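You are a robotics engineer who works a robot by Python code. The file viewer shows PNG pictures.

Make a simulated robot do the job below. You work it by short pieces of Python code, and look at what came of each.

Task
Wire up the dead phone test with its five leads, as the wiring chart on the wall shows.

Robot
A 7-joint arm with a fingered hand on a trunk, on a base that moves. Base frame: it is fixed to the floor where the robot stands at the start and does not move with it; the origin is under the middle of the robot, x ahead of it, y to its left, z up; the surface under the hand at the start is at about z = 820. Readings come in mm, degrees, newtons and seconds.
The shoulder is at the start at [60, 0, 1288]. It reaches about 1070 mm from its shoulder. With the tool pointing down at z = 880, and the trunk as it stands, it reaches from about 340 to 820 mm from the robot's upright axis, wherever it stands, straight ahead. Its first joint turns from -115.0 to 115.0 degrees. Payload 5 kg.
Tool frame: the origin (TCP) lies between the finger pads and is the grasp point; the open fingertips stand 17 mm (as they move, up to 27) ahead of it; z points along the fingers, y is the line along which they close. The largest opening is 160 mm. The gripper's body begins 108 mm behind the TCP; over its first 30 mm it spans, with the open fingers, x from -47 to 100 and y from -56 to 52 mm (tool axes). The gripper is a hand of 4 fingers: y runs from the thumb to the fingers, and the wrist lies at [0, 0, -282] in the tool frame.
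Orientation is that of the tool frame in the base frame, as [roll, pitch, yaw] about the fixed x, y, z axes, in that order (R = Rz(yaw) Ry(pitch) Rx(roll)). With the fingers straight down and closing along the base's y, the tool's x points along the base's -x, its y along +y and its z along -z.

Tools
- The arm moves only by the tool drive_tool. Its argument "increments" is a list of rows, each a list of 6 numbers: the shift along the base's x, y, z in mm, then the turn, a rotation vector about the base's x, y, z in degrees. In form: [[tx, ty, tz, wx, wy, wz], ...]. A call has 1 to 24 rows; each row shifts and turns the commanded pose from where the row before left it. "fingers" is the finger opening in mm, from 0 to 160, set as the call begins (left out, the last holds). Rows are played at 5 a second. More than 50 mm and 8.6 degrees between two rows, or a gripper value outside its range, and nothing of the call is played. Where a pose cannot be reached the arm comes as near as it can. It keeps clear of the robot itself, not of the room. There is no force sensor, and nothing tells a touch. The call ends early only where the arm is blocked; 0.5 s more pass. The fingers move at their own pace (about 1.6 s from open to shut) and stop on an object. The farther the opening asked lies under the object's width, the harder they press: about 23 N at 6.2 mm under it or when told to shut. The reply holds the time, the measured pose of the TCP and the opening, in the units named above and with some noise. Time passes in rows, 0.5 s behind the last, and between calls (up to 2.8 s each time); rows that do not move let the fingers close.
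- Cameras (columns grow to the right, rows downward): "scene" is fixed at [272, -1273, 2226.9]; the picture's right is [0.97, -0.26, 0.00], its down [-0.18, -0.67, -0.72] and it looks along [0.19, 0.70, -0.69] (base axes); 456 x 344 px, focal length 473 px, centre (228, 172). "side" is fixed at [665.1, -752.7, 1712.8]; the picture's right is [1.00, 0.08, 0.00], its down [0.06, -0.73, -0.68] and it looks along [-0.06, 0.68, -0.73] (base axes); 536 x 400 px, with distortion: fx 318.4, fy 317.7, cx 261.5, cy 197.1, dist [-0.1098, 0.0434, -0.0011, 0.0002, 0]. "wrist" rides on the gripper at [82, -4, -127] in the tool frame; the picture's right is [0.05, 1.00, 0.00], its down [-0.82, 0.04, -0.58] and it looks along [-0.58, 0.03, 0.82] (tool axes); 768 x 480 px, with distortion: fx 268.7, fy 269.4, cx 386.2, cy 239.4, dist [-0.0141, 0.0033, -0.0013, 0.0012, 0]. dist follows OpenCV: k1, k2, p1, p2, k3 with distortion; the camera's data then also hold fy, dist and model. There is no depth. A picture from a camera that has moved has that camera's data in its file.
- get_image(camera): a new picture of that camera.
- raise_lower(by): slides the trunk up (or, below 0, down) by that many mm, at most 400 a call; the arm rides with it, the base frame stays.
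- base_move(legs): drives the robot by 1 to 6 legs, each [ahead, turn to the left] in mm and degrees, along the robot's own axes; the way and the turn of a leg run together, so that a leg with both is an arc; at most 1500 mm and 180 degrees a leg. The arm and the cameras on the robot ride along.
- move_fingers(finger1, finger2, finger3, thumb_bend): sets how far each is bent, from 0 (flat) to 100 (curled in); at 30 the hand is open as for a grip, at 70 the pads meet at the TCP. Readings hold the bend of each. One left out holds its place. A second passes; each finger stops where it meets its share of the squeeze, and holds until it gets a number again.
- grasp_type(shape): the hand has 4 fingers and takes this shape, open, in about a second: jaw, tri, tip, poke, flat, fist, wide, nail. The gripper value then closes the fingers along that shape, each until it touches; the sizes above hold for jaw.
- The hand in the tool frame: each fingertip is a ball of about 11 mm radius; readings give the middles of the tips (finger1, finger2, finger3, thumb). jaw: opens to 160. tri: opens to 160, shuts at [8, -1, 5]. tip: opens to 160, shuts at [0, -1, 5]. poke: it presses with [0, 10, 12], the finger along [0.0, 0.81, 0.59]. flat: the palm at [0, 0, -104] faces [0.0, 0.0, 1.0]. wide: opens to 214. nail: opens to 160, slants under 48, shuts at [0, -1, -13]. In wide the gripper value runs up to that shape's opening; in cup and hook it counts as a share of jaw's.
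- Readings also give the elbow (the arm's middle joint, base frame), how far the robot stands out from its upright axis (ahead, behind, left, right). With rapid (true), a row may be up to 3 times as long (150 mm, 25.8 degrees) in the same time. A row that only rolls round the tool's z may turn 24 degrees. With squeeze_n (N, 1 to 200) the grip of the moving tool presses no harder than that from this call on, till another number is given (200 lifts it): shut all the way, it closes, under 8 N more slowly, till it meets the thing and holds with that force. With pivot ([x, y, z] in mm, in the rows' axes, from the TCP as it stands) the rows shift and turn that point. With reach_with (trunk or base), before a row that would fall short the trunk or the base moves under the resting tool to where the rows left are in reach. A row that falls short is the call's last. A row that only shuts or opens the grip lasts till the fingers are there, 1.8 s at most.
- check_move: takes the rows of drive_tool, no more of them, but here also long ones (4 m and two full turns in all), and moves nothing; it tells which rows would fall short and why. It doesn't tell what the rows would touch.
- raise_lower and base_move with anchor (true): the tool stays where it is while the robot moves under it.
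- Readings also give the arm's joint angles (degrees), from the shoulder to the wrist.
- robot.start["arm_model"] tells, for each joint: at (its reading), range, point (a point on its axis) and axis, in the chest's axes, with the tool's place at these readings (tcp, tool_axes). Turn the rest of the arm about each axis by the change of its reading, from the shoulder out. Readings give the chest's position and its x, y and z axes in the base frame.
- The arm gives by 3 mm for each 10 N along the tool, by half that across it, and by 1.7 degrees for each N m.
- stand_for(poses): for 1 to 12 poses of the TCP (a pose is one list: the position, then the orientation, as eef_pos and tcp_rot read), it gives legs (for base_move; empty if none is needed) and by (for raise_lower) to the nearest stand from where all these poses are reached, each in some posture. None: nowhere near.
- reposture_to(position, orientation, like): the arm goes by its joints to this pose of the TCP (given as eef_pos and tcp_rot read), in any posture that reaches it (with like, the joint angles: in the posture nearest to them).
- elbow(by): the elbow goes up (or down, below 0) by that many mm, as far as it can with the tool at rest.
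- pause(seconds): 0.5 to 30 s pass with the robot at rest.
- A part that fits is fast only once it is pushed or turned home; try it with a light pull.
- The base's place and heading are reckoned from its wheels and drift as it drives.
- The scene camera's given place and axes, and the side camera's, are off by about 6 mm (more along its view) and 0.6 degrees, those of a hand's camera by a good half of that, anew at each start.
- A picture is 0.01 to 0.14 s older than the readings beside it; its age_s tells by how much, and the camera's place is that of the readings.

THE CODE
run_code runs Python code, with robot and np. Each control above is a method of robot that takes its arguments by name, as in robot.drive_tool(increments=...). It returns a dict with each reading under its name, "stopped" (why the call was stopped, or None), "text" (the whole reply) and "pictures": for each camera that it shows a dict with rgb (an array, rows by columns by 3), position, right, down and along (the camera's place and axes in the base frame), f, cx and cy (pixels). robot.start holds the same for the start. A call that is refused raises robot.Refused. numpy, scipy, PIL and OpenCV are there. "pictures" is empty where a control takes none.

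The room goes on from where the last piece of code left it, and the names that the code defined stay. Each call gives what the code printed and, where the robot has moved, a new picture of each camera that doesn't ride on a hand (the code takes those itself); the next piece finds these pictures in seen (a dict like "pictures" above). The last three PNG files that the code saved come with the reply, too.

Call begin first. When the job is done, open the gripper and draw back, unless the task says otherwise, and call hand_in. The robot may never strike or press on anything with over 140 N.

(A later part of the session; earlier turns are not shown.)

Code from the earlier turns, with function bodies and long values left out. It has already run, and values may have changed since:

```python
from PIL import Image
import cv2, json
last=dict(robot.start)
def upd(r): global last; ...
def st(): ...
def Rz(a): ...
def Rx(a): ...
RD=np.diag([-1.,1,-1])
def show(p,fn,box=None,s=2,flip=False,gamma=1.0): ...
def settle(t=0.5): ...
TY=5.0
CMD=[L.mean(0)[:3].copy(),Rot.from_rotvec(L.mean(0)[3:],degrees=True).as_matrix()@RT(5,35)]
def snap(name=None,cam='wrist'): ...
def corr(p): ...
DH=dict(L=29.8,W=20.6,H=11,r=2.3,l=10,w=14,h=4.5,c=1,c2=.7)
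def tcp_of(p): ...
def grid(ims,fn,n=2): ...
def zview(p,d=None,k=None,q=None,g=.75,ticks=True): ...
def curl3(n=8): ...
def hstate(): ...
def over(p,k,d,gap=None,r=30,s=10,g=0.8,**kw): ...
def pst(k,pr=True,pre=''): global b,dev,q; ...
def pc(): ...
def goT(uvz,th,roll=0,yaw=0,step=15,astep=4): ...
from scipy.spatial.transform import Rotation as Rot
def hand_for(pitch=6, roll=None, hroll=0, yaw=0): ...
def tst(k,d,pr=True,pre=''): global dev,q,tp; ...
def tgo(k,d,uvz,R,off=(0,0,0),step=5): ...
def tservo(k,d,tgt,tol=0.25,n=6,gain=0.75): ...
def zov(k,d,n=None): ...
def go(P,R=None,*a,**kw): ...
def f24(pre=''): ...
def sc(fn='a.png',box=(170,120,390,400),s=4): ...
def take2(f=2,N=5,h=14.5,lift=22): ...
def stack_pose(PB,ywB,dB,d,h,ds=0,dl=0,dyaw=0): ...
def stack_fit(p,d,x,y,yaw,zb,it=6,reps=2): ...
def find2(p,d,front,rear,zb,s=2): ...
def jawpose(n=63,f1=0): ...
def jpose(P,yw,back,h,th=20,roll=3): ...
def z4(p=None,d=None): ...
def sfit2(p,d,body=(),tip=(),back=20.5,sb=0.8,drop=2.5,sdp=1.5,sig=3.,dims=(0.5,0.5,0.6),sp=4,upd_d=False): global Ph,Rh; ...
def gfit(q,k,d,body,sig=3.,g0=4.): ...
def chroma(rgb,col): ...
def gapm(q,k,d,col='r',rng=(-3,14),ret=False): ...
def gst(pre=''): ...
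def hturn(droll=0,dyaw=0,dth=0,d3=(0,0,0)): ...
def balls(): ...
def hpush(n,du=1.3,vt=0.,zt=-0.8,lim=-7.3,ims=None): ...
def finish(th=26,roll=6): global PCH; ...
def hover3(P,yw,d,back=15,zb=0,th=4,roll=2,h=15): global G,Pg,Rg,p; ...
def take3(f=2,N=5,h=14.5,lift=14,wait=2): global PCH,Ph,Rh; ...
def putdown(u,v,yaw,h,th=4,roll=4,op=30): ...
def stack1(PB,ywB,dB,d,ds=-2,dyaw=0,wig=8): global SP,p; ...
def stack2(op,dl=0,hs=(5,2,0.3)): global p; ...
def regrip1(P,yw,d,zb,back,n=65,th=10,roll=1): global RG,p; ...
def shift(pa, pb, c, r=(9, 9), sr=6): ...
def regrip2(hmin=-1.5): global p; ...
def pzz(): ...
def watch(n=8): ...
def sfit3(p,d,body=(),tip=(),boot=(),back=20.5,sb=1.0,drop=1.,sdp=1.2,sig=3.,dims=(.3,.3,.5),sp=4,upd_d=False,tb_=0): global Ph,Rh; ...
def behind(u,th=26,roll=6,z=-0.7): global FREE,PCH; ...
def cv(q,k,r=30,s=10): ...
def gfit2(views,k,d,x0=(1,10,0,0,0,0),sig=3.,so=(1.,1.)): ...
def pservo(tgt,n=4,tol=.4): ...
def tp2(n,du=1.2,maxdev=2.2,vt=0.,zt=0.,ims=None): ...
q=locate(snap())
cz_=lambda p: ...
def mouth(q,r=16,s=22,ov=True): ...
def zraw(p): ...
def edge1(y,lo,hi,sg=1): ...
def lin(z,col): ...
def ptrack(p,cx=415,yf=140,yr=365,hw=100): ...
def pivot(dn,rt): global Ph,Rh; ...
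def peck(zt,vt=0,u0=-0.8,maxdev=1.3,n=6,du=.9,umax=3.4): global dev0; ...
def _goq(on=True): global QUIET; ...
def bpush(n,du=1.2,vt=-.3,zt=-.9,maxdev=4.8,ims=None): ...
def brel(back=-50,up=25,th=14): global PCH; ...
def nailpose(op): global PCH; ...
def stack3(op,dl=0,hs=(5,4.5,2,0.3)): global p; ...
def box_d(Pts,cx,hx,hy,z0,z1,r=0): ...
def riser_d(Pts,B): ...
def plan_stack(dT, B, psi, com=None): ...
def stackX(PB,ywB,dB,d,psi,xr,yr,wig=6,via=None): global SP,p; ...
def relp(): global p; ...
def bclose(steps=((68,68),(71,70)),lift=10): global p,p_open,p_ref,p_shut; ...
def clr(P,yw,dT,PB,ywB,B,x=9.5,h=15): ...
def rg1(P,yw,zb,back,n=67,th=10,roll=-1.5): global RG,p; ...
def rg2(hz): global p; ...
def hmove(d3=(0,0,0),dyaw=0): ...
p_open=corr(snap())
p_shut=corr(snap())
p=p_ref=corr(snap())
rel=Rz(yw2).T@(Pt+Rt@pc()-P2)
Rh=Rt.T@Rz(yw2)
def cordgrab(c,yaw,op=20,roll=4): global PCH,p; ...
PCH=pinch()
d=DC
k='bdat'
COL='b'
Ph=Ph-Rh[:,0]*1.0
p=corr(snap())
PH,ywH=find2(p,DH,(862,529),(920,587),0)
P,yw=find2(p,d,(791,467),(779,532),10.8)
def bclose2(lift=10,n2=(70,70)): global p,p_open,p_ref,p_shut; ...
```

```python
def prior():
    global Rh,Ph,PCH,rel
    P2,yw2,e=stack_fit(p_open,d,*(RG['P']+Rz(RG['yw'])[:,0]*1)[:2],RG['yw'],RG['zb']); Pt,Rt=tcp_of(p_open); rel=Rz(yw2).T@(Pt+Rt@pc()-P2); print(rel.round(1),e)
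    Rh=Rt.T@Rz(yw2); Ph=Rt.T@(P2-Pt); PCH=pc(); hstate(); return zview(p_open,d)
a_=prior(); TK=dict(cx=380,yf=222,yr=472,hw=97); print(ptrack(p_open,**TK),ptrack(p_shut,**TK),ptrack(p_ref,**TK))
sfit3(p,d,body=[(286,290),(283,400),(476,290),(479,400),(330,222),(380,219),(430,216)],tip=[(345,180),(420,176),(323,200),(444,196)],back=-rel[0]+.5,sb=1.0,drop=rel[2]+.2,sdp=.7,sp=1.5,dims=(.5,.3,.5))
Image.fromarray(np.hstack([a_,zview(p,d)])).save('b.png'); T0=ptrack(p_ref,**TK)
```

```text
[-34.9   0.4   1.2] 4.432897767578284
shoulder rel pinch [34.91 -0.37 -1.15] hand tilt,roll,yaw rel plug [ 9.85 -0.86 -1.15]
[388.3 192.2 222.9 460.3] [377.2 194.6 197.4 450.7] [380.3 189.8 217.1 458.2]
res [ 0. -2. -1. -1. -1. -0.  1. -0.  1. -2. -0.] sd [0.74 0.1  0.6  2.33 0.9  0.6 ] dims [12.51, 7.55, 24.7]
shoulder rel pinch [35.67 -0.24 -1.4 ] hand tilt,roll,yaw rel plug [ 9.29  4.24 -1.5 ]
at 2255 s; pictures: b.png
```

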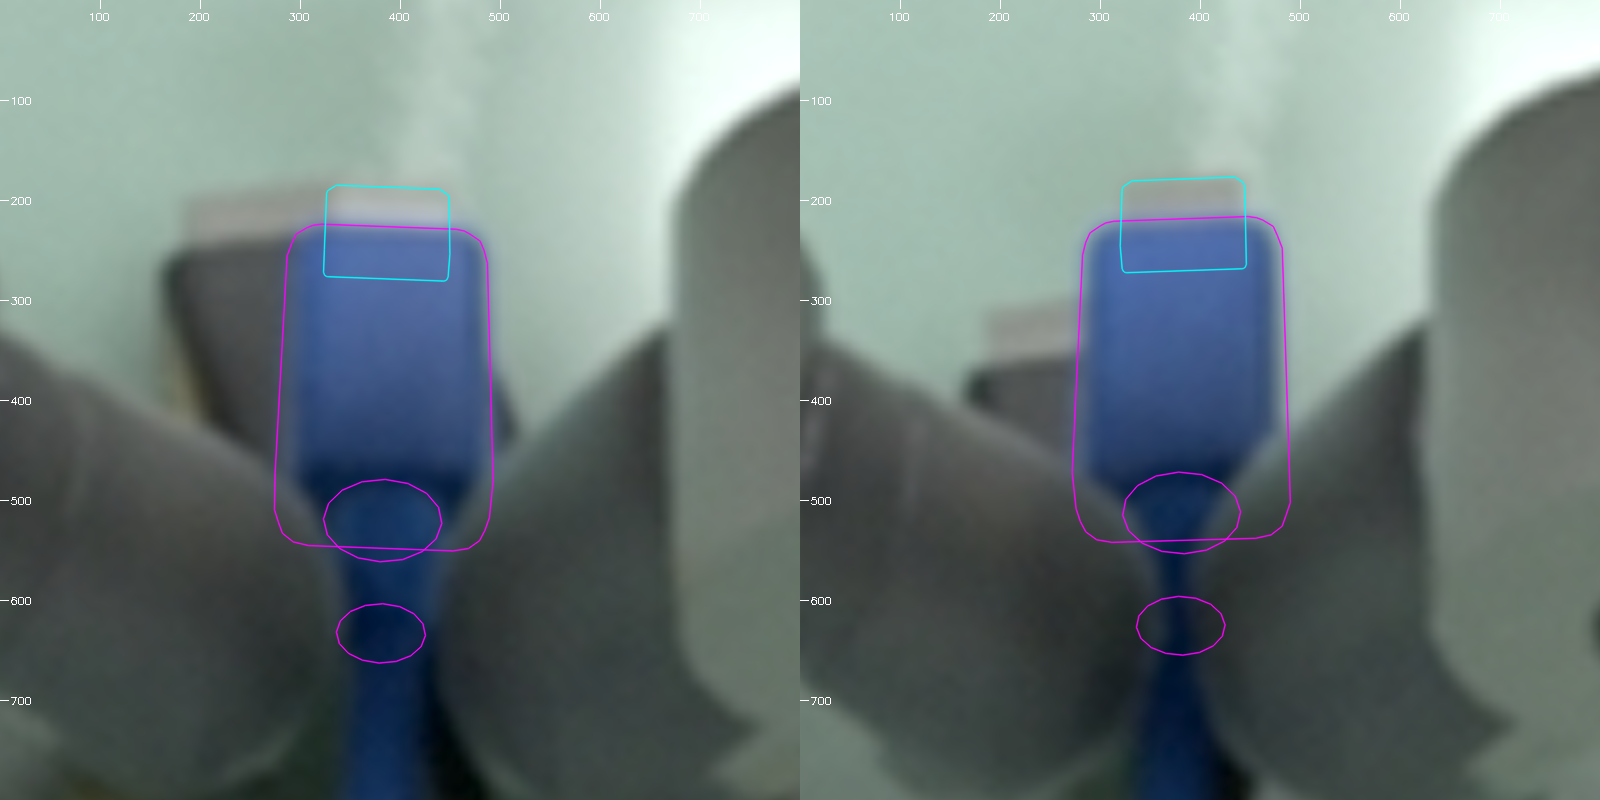

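```python
goT((476,-255,875),10,0,-88,step=6)
goT((540,-170,915),10,2,-45,step=10,astep=4)
goT((560,-30,930),10,3,0,step=10,astep=4); settle(); print(ptrack(snap(),**TK)-T0); f24(); sc('b.png',box=(190,120,330,280),s=5)
p=corr(snap()); show(p,'w.png',None,2,True); st()
```

```text
[ 3.4 -1.2  7.6  7.5]
 2263.2 [0.0, 69.0, 100.0, 70.0] [ 0.2 12.1  6.7] [ -0.4 -13.4   3.6] gap 1.7
t 2263.2 pos [559.5, 20.0, 936.4] rot [176.8, 9.9, -175.3] w 129.0 J [27.6, 44.0, 31.5, 120.1, -63.4, 22.4, -51.4] elb [327.2, -114.3, 1544.8] chest [-0.1, -0.6, 1288.0]
at 2263 s; pictures: scene, side, b.png, w.png
```

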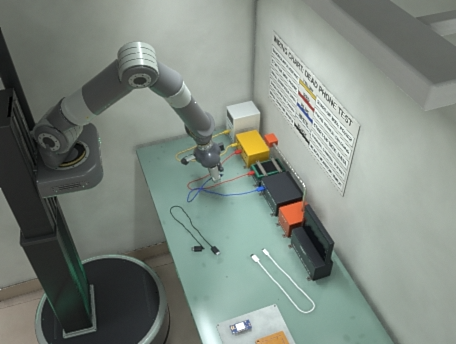

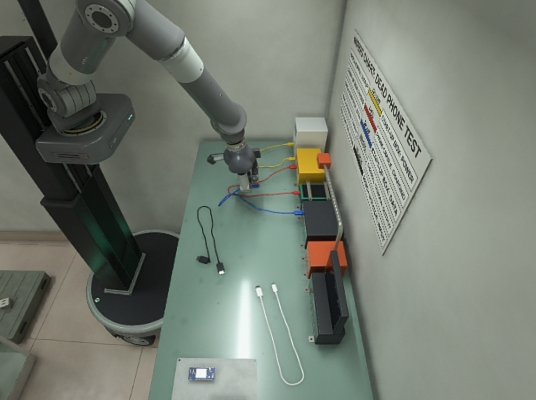

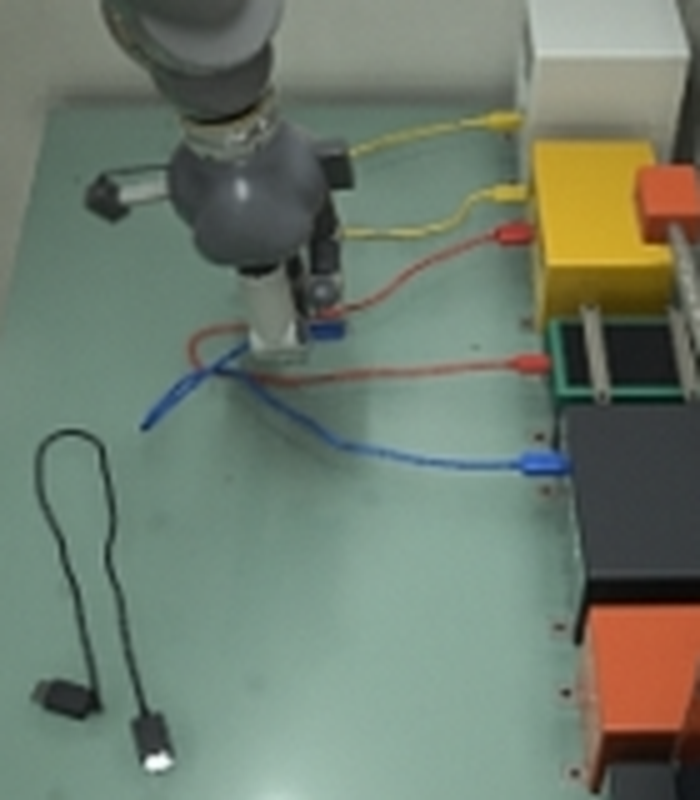

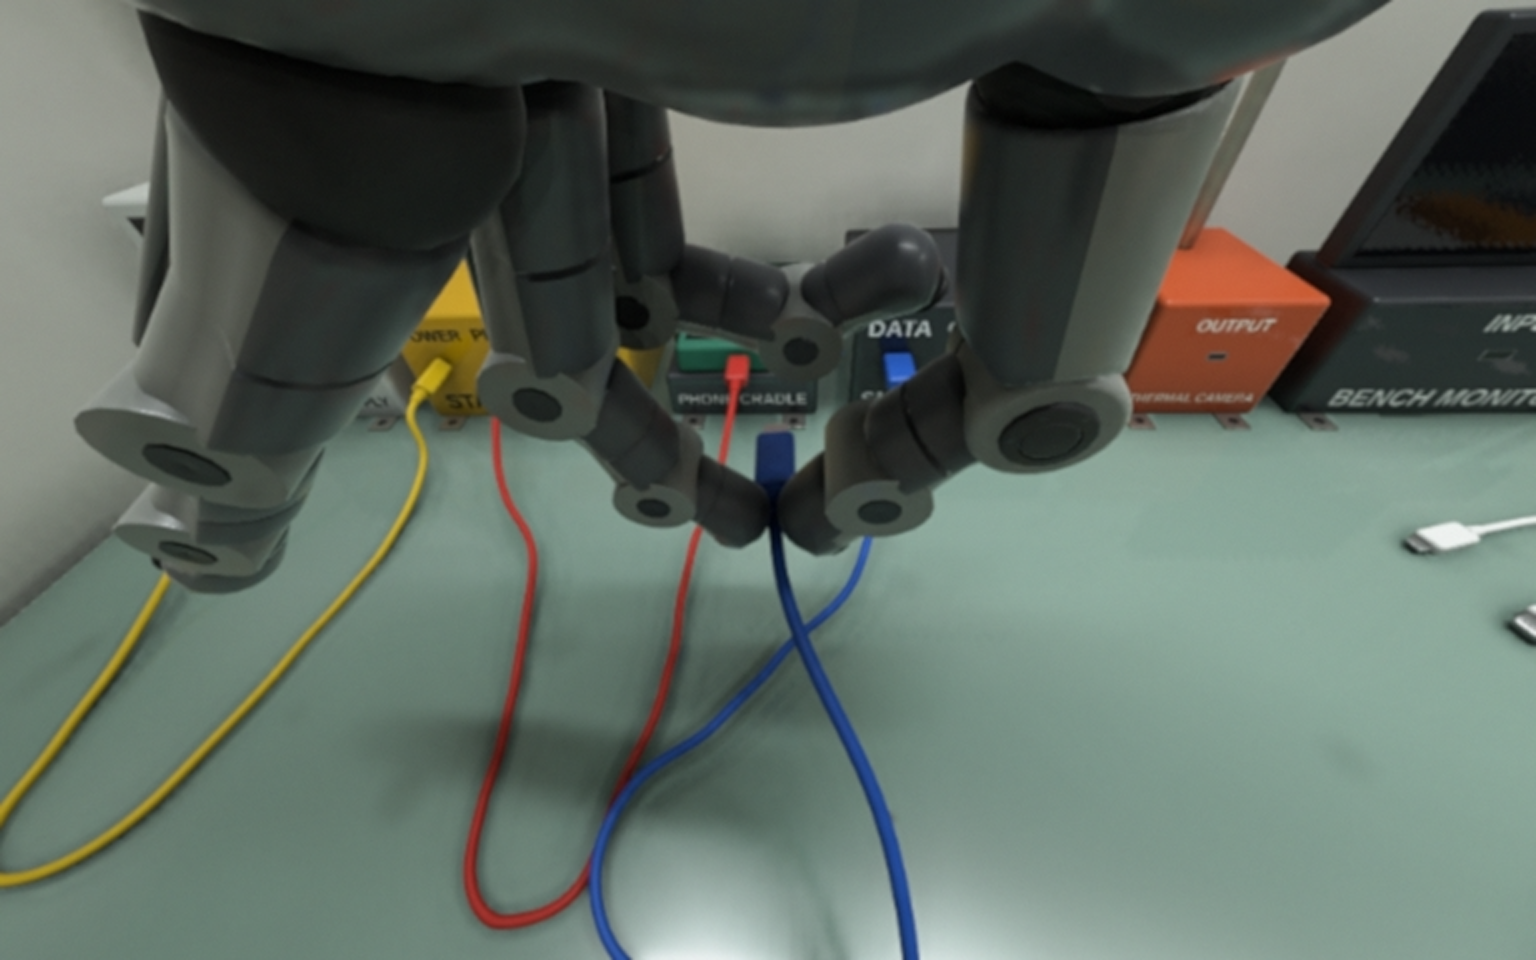

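```python
goT((575,115,935),10,4,5,step=10,astep=4); goT((650,102,895),10,4,0,step=10,astep=4)
RI=hand_for(pitch=0.5,roll=0); print(Rot.from_matrix(Rz(-TY)@RI@RD.T).as_euler('yxz',degrees=True))
tgo(k,d,[-30,0,6],RI,step=8); tgo(k,d,[-22,0,0],RI,step=5); tst(k,d); print(ptrack(q,**TK)-T0); st()
Image.fromarray(zov(k,d)).save('a.png'); show(q,'w.png',None,2,True)
```

```text
[-9.8   4.26 -1.46]
 tip [-21.18   1.36   1.88] dev [0.82 1.36 1.88] rpy [ 0.6 -0.2  0.5] f3 32.3 n 9 [0.2, 12.1, 6.7] [-0.4, -13.4, 3.6]
[4.9 5.7 6.3 1.2]
t 2271.9 pos [670.5, 158.6, 873.9] rot [175.1, 9.5, -176.9] w 129.0 J [9.8, 62.3, 31.5, 92.5, -61.4, 33.7, -51.5] elb [415.4, -40.2, 1438.1] chest [-0.1, -0.7, 1287.6]
at 2272 s; pictures: scene, side, a.png, w.png
```

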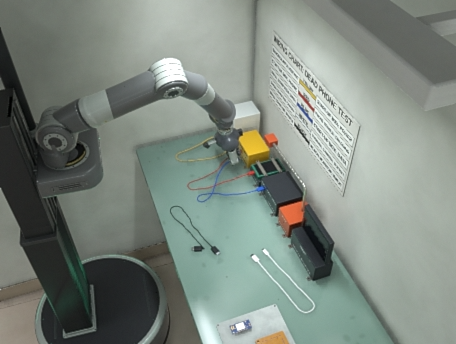

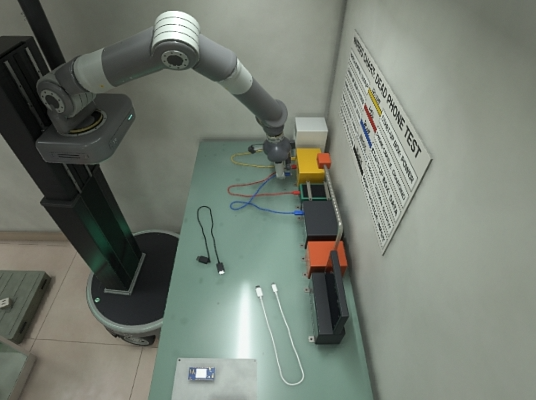

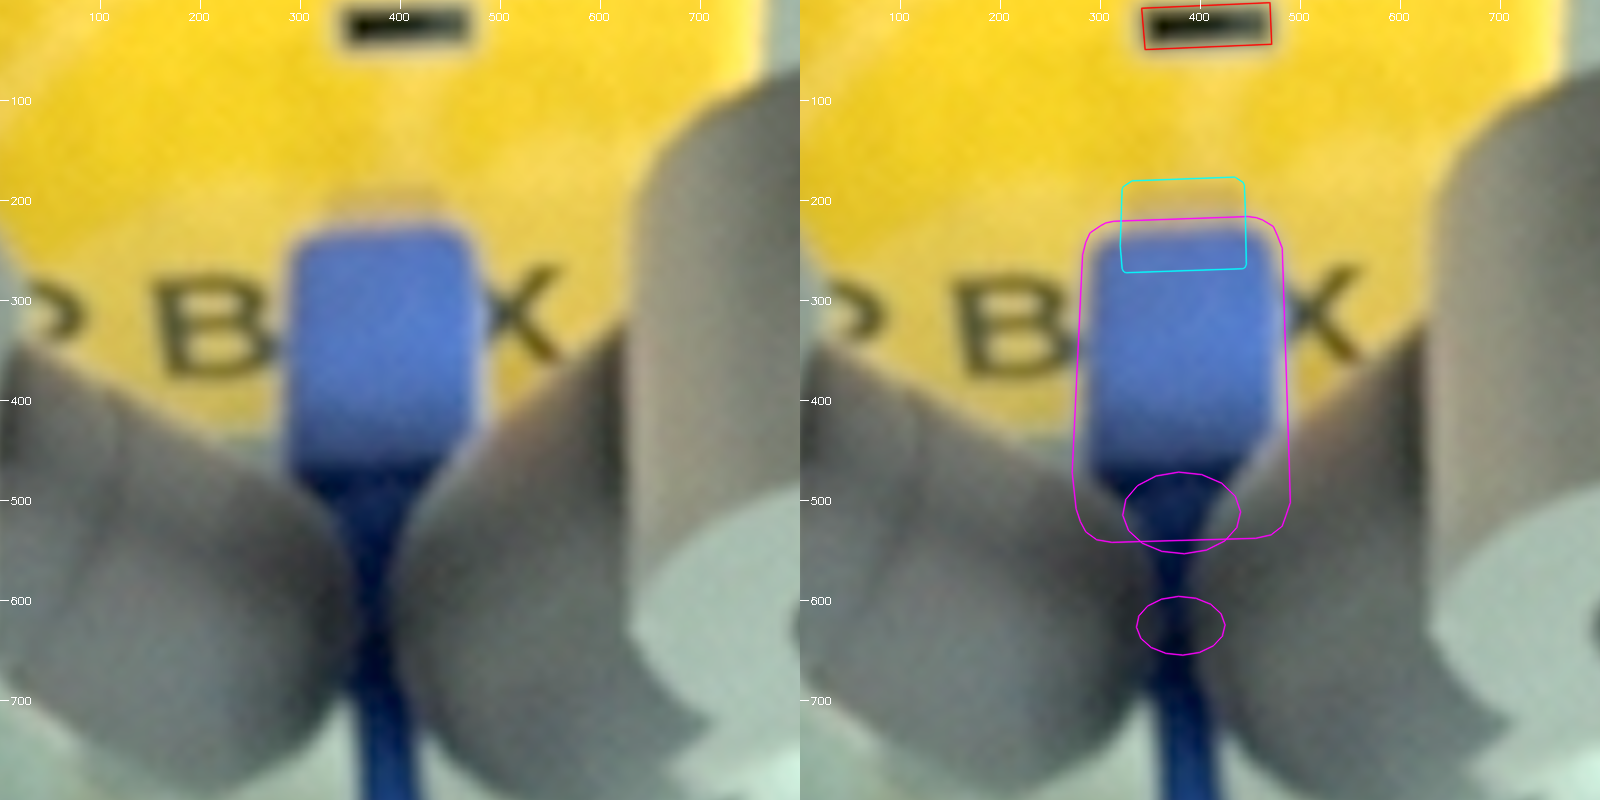

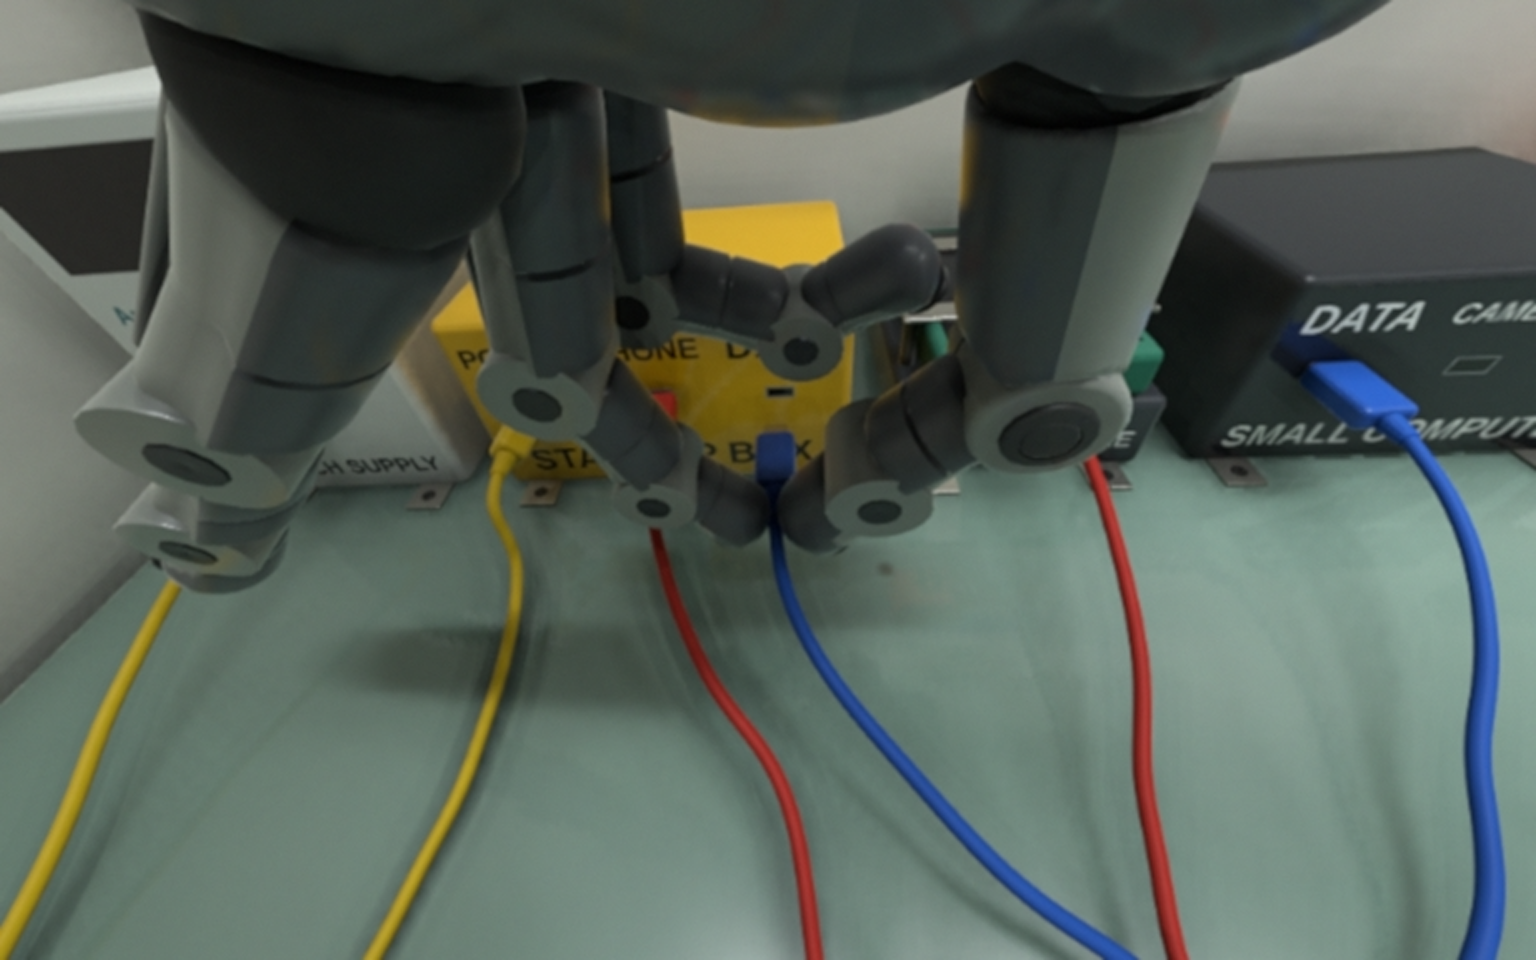

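```python
pivot(0.9,0.2); Rh=Rh@Rx(-1.3); RI=hand_for(pitch=1.0,roll=0)
tgo(k,d,[-8,0,0],RI,off=dev); tst(k,d); T0=ptrack(q,**TK); tservo(k,d,[-3.5,0,0],n=4); a_=zov(k,d); Image.fromarray(a_).save('b.png')
dev0=dev.copy(); peck(-0.4,u0=-1.5,maxdev=1.6,n=8,umax=4)
Image.fromarray(np.hstack([mouth(q,ov=False),mouth(q)])).save('a.png')
```

```text
tip [-7.61 -0.63 -0.68] dev [1.21 0.73 1.2 ] rpy [ 0.3 -0.6  0.3] f3 19.8 n 9 [0.2, 12.1, 6.7] [-0.4, -13.4, 3.6]
servo 3 tip [-3.96  0.06  0.16] dev [0.58 1.44 1.26] rpy [ 0.3 -0.6  0.3] f3 17.0 n 8 [0.2, 12.1, 6.7] [-0.4, -13.4, 3.6]
start [-1.34  0.37 -0.85] [0.3 0.2 2.5 0.5]
   tip [-0.27  0.15 -0.04] dev [0.3 0.2 0.3] trk [-0.2  1.   2.9  0.6] gap 8.08
   tip [ 0.49  0.07 -0.49] dev [0.1 0.2 0. ] trk [-2.1 -2.2  6.1  0.7] gap 8.09
   tip [ 0.55  0.07 -0.24] dev [-0.7  0.3  0.2] trk [-2.2 -2.1  8.3  1.5] gap 8.02
   tip [ 1.41  0.7  -0.37] dev [-0.8  0.9  0.2] trk [ 4.8 -0.5  8.8  3.7] gap 7.39
   tip [ 1.98  0.3  -0.45] dev [-1.1  0.8  0.1] trk [0.8 2.4 9.3 4.9] gap 7.01
   tip [ 2.17 -0.09 -0.62] dev [-1.8  0.6 -0.1] trk [-2.8 -1.5  8.4  5.6] gap 6.89
at 2289 s; pictures: scene, side, b.png, a.png
```

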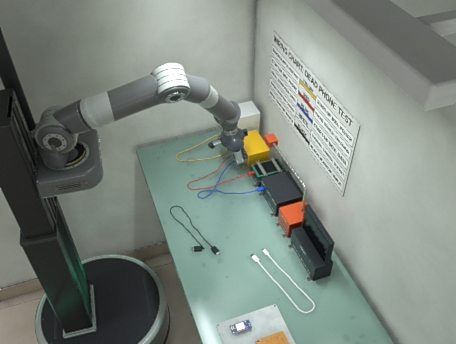

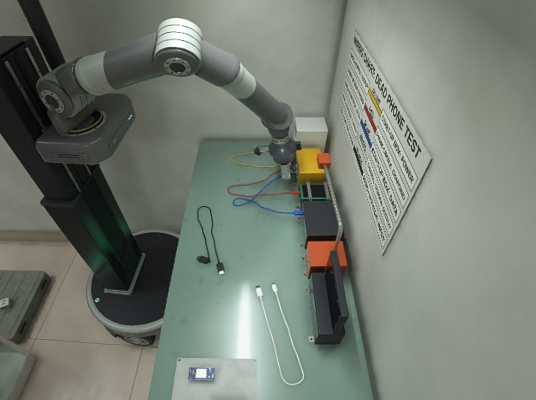

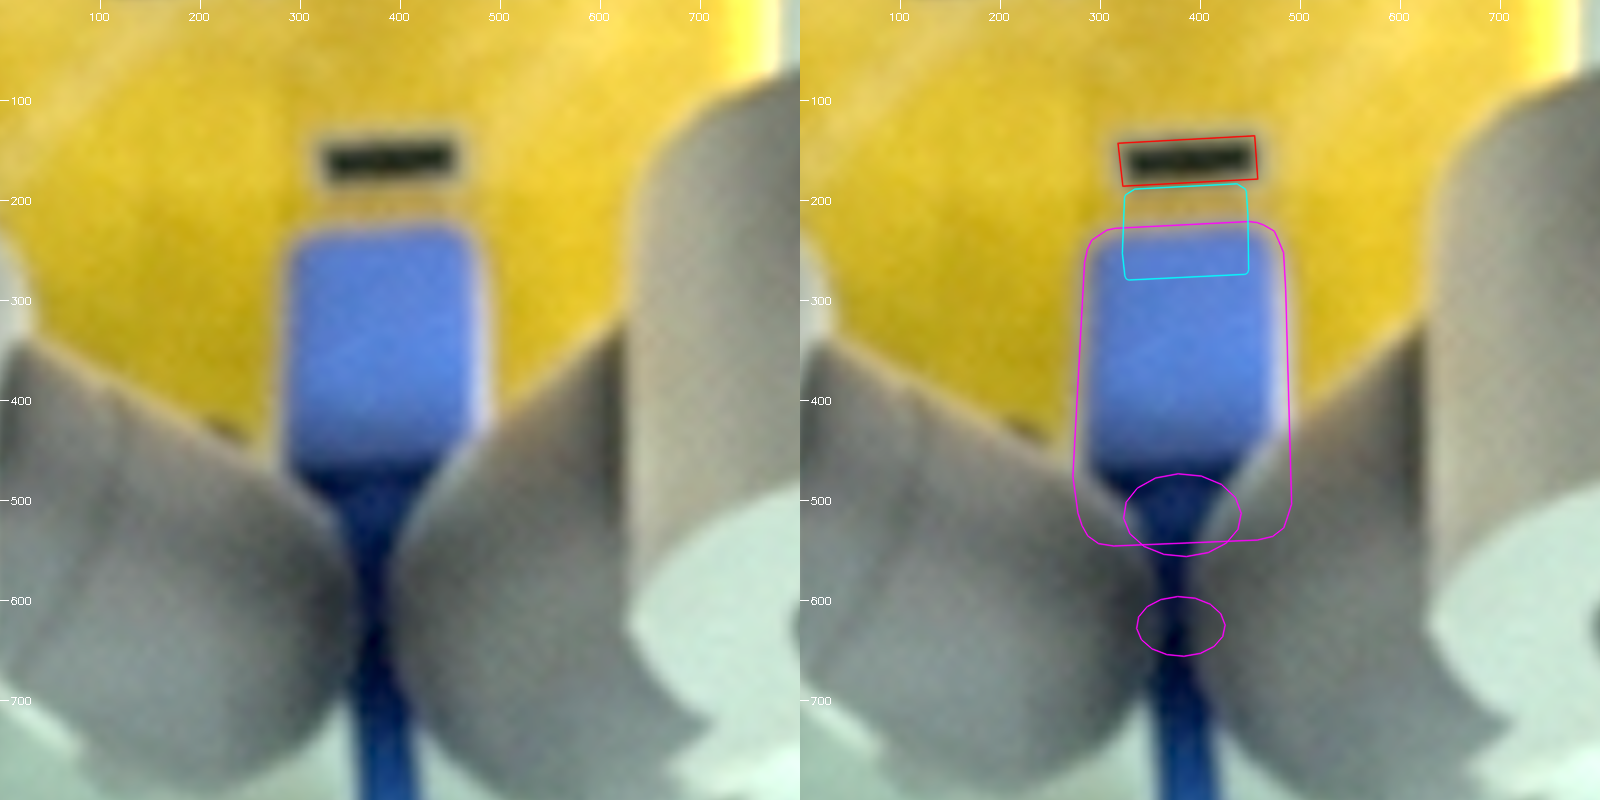

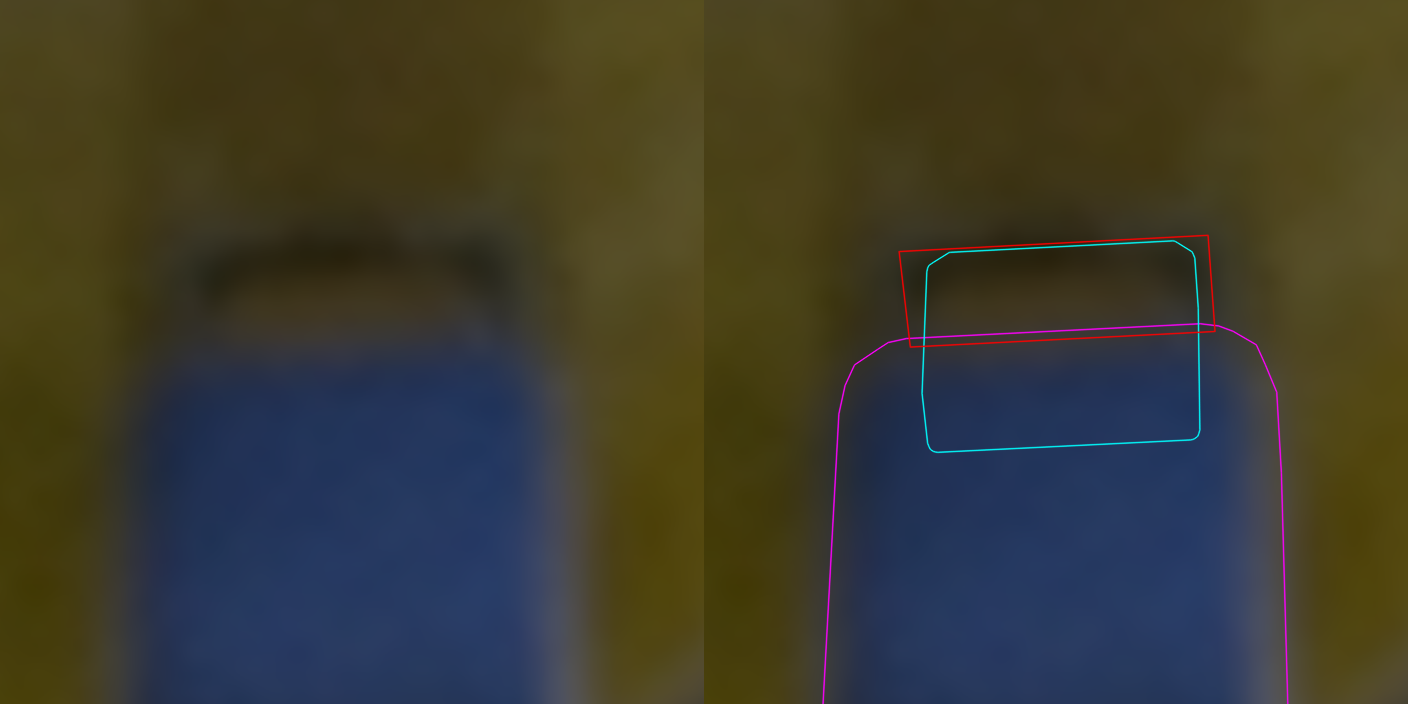

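```python
ims=[]; bpush(3,vt=.2,zt=-.5,maxdev=3.8,ims=ims); grid(ims,'a.png',5)
```

```text
tip [ 2.73  0.41 -1.07] dev [-2.4  0.9 -0.6] trk [ 1.4  1.4  5.4 -0.9] gap 6.57 y 12.1 -13.4 x 0.2 -0.4
tip [ 3.15 -0.58 -0.68] dev [-3.2  0.  -0.5] trk [-8.5 -0.5 10.2  5.3] gap 6.08 y 12.1 -13.4 x 0.2 -0.4
tip [ 3.51  0.28 -0.51] dev [-4.1  0.5 -0.4] trk [ 1.5  1.2 14.5  4.7] gap 5.94 y 12.1 -13.4 x 0.2 -0.4
at 2291 s; pictures: scene, side, a.png
```

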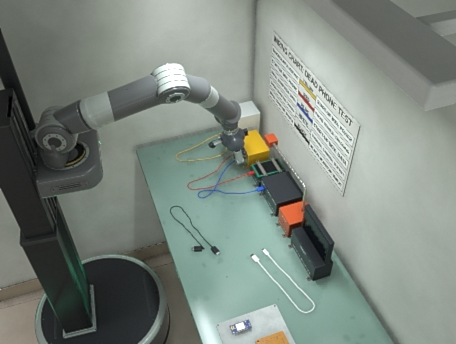

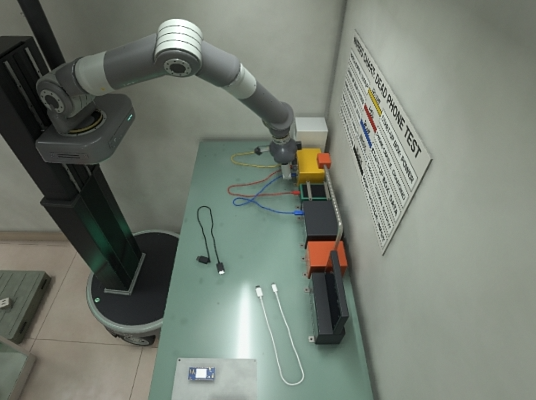

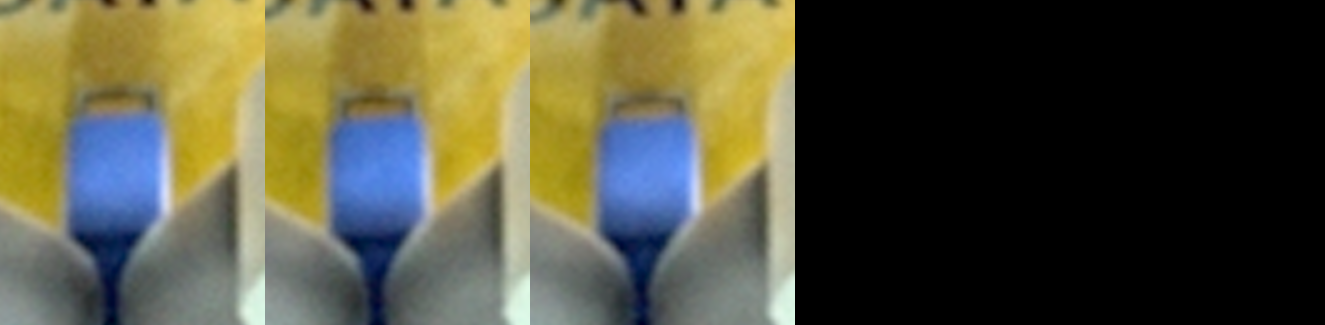

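```python
ims=[]; bpush(5,vt=.1,zt=-.8,maxdev=5.8,ims=ims); grid(ims,'a.png',5)
```

```text
tip [ 4.19 -0.08 -1.36] dev [-4.6  0.2 -1.1] trk [-2.2 -1.2  7.4  6.3] gap 5.58 y 12.1 -13.4 x 0.2 -0.4
tip [ 4.89 -0.61 -1.36] dev [-5.1 -0.4 -1.4] trk [-8.6 -0.5  9.1  8. ] gap 4.98 y 10.9 -13.4 x 0.3 -0.4
tip [ 9.17 -0.34 -0.15] dev [-2.  -0.5 -0.5] trk [-5.8 -1.9 37.  41.2] gap 1.61 y 12.2 -14.0 x -0.3 0.7
at 2294 s; pictures: scene, side, a.png
```

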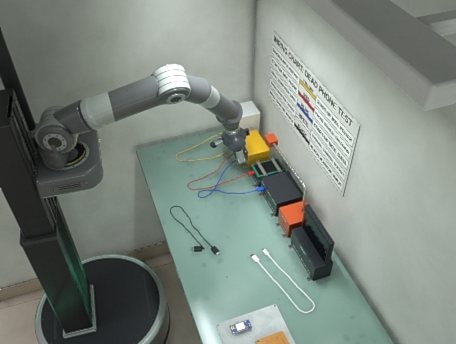

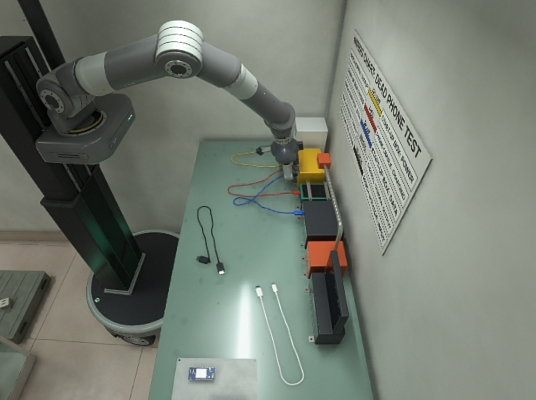

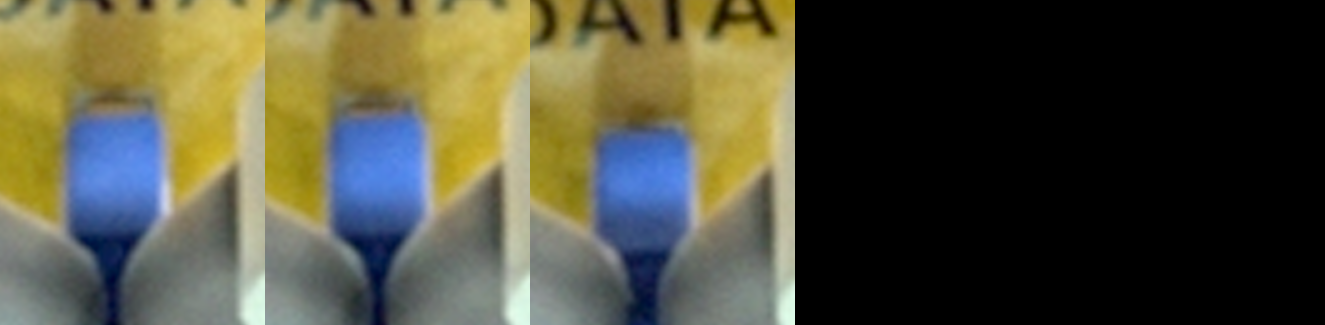

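```python
PCH=pc(); balls(); f24()
Image.fromarray(np.hstack([zview(q),cv2.resize(over(q,k,d,0,r=30,s=10),(800,800))])).save('a.png')
```

```text
balls [array([-32.3,  11.6,   0.8]), array([-33.9, -14.4,  -1.4])]
 2294.2 [0.0, 69.0, 100.0, 70.0] [-0.3 12.2  6.6] [  0.7 -14.    5.9] gap 2.2
at 2294 s; pictures: a.png
```

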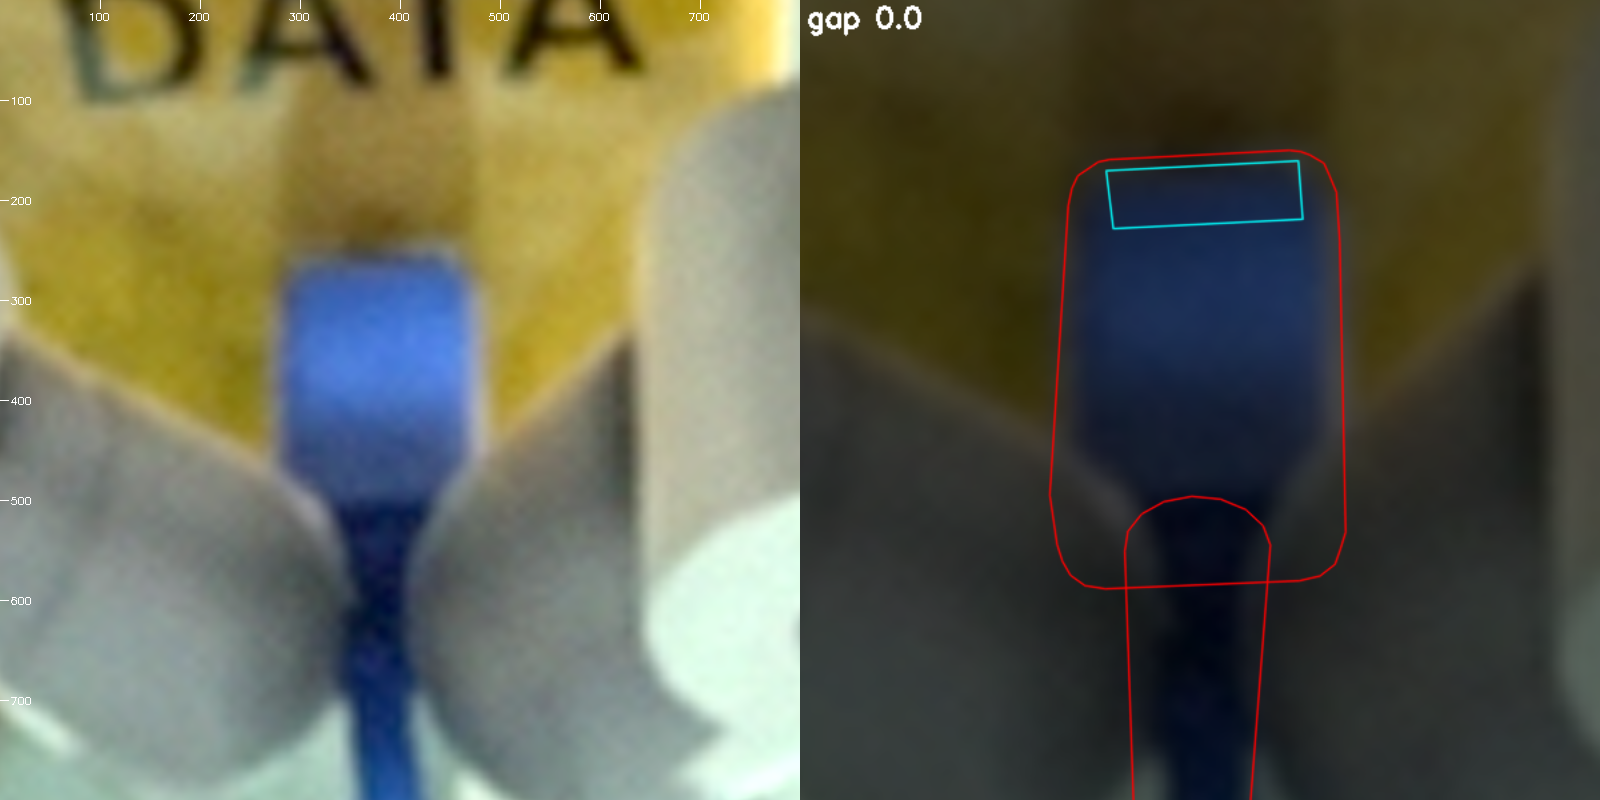

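```python
T0=ptrack(q,**{**TK,'yf':260,'yr':505}); TK.update(yf=260,yr=505); ims=[]; bpush(6,vt=.1,zt=-.9,maxdev=5.3,ims=ims); grid(ims,'a.png',6); balls()
```

```text
tip [ 9.31 -0.38 -0.44] dev [-3.1 -0.7 -0.4] trk [-7.4  2.  -0.8  5. ] gap 1.63 y 13.3 -13.4 x 0.3 1.0
tip [9.57 0.21 0.07] dev [-4.  -0.4  0.3] trk [-2.   3.8  1.5 -2.9] gap 1.29 y 13.3 -11.5 x 0.3 -0.2
tip [11.17 -0.24 -0.75] dev [-3.6 -0.8 -0.1] trk [-6.4  5.3 -0.7 -0.2] gap 0.67 y 13.3 -11.5 x 0.3 -0.2
tip [12.08  1.42 -0.23] dev [-3.9  0.7  0.5] trk [22.8  4.9 10.7  4.8] gap 0.15 y 11.3 -15.8 x 0.3 -0.5
tip [12.65 -1.44 -1.32] dev [-4.5 -1.7 -0.2] trk [-22.4   4.6   6.5  19.1] gap 0.43 y 14.3 -12.4 x -0.5 -0.3
tip [12.77 -1.   -1.13] dev [-5.6 -1.7 -0.3] trk [-15.2   1.7  10.1  14. ] gap 0.37 y 14.3 -12.4 x -0.5 -0.3
   balls [array([-28.4,  13.2,  -0. ]), array([-29.4, -13.5,  -1.2])]
at 2301 s; pictures: scene, side, a.png
```

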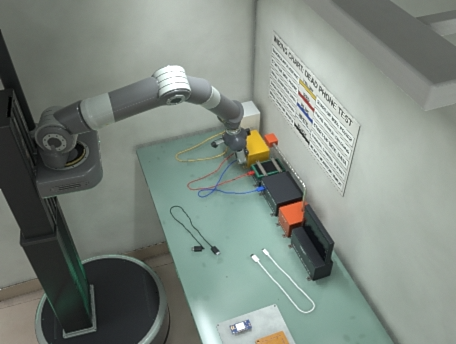

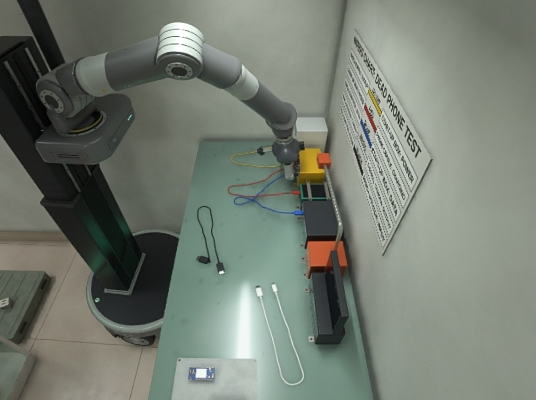

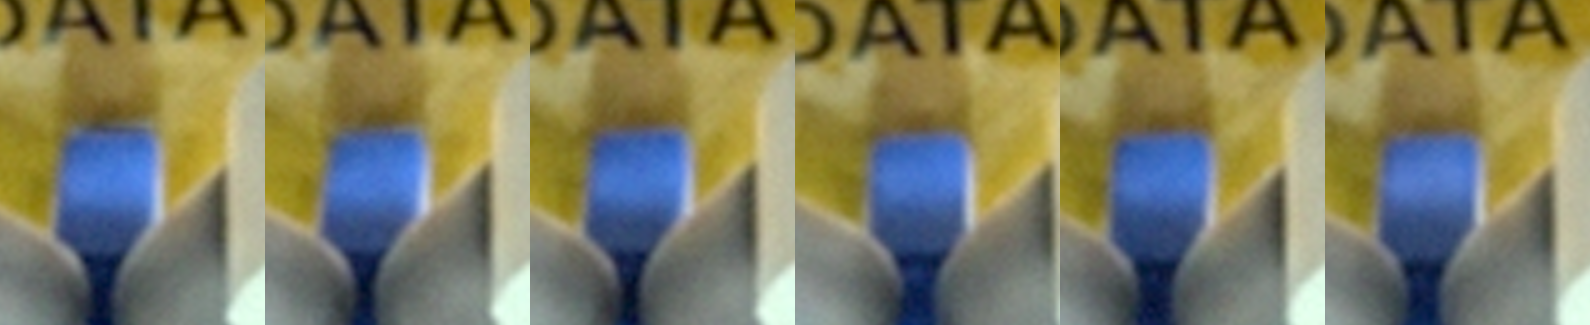

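```python
brel(); q1=q
PCH=np.array([0,0,5.]); goT((715,99,940),0,0,0,step=8); settle(); pst(k,pr=False); q2=q; print(gapm(q,k,d,COL),q['nloc']); st()
Image.fromarray(np.hstack([over(q,k,d,0,r=24,s=10),over(q,k,d,None,r=24,s=10)])).save('b.png'); show(q,'w.png',None,2,True)
```

```text
2303.3 [0.0, 62.0, 100.0, 63.0] [ 0.3 26.4  6.9] [ -0.2 -26.1   5.3] gap 28.5
gap 0.2
0.38 9
t 2307.6 pos [704.1, 162.6, 944.9] rot [179.5, -0.2, -174.6] w 142.6 J [6.9, 63.5, 35.4, 74.7, -56.3, 63.2, -76.2] elb [421.2, -20.5, 1432.4] chest [-0.2, -0.3, 1288.6]
at 2308 s; pictures: scene, side, a.png, b.png, w.png
```

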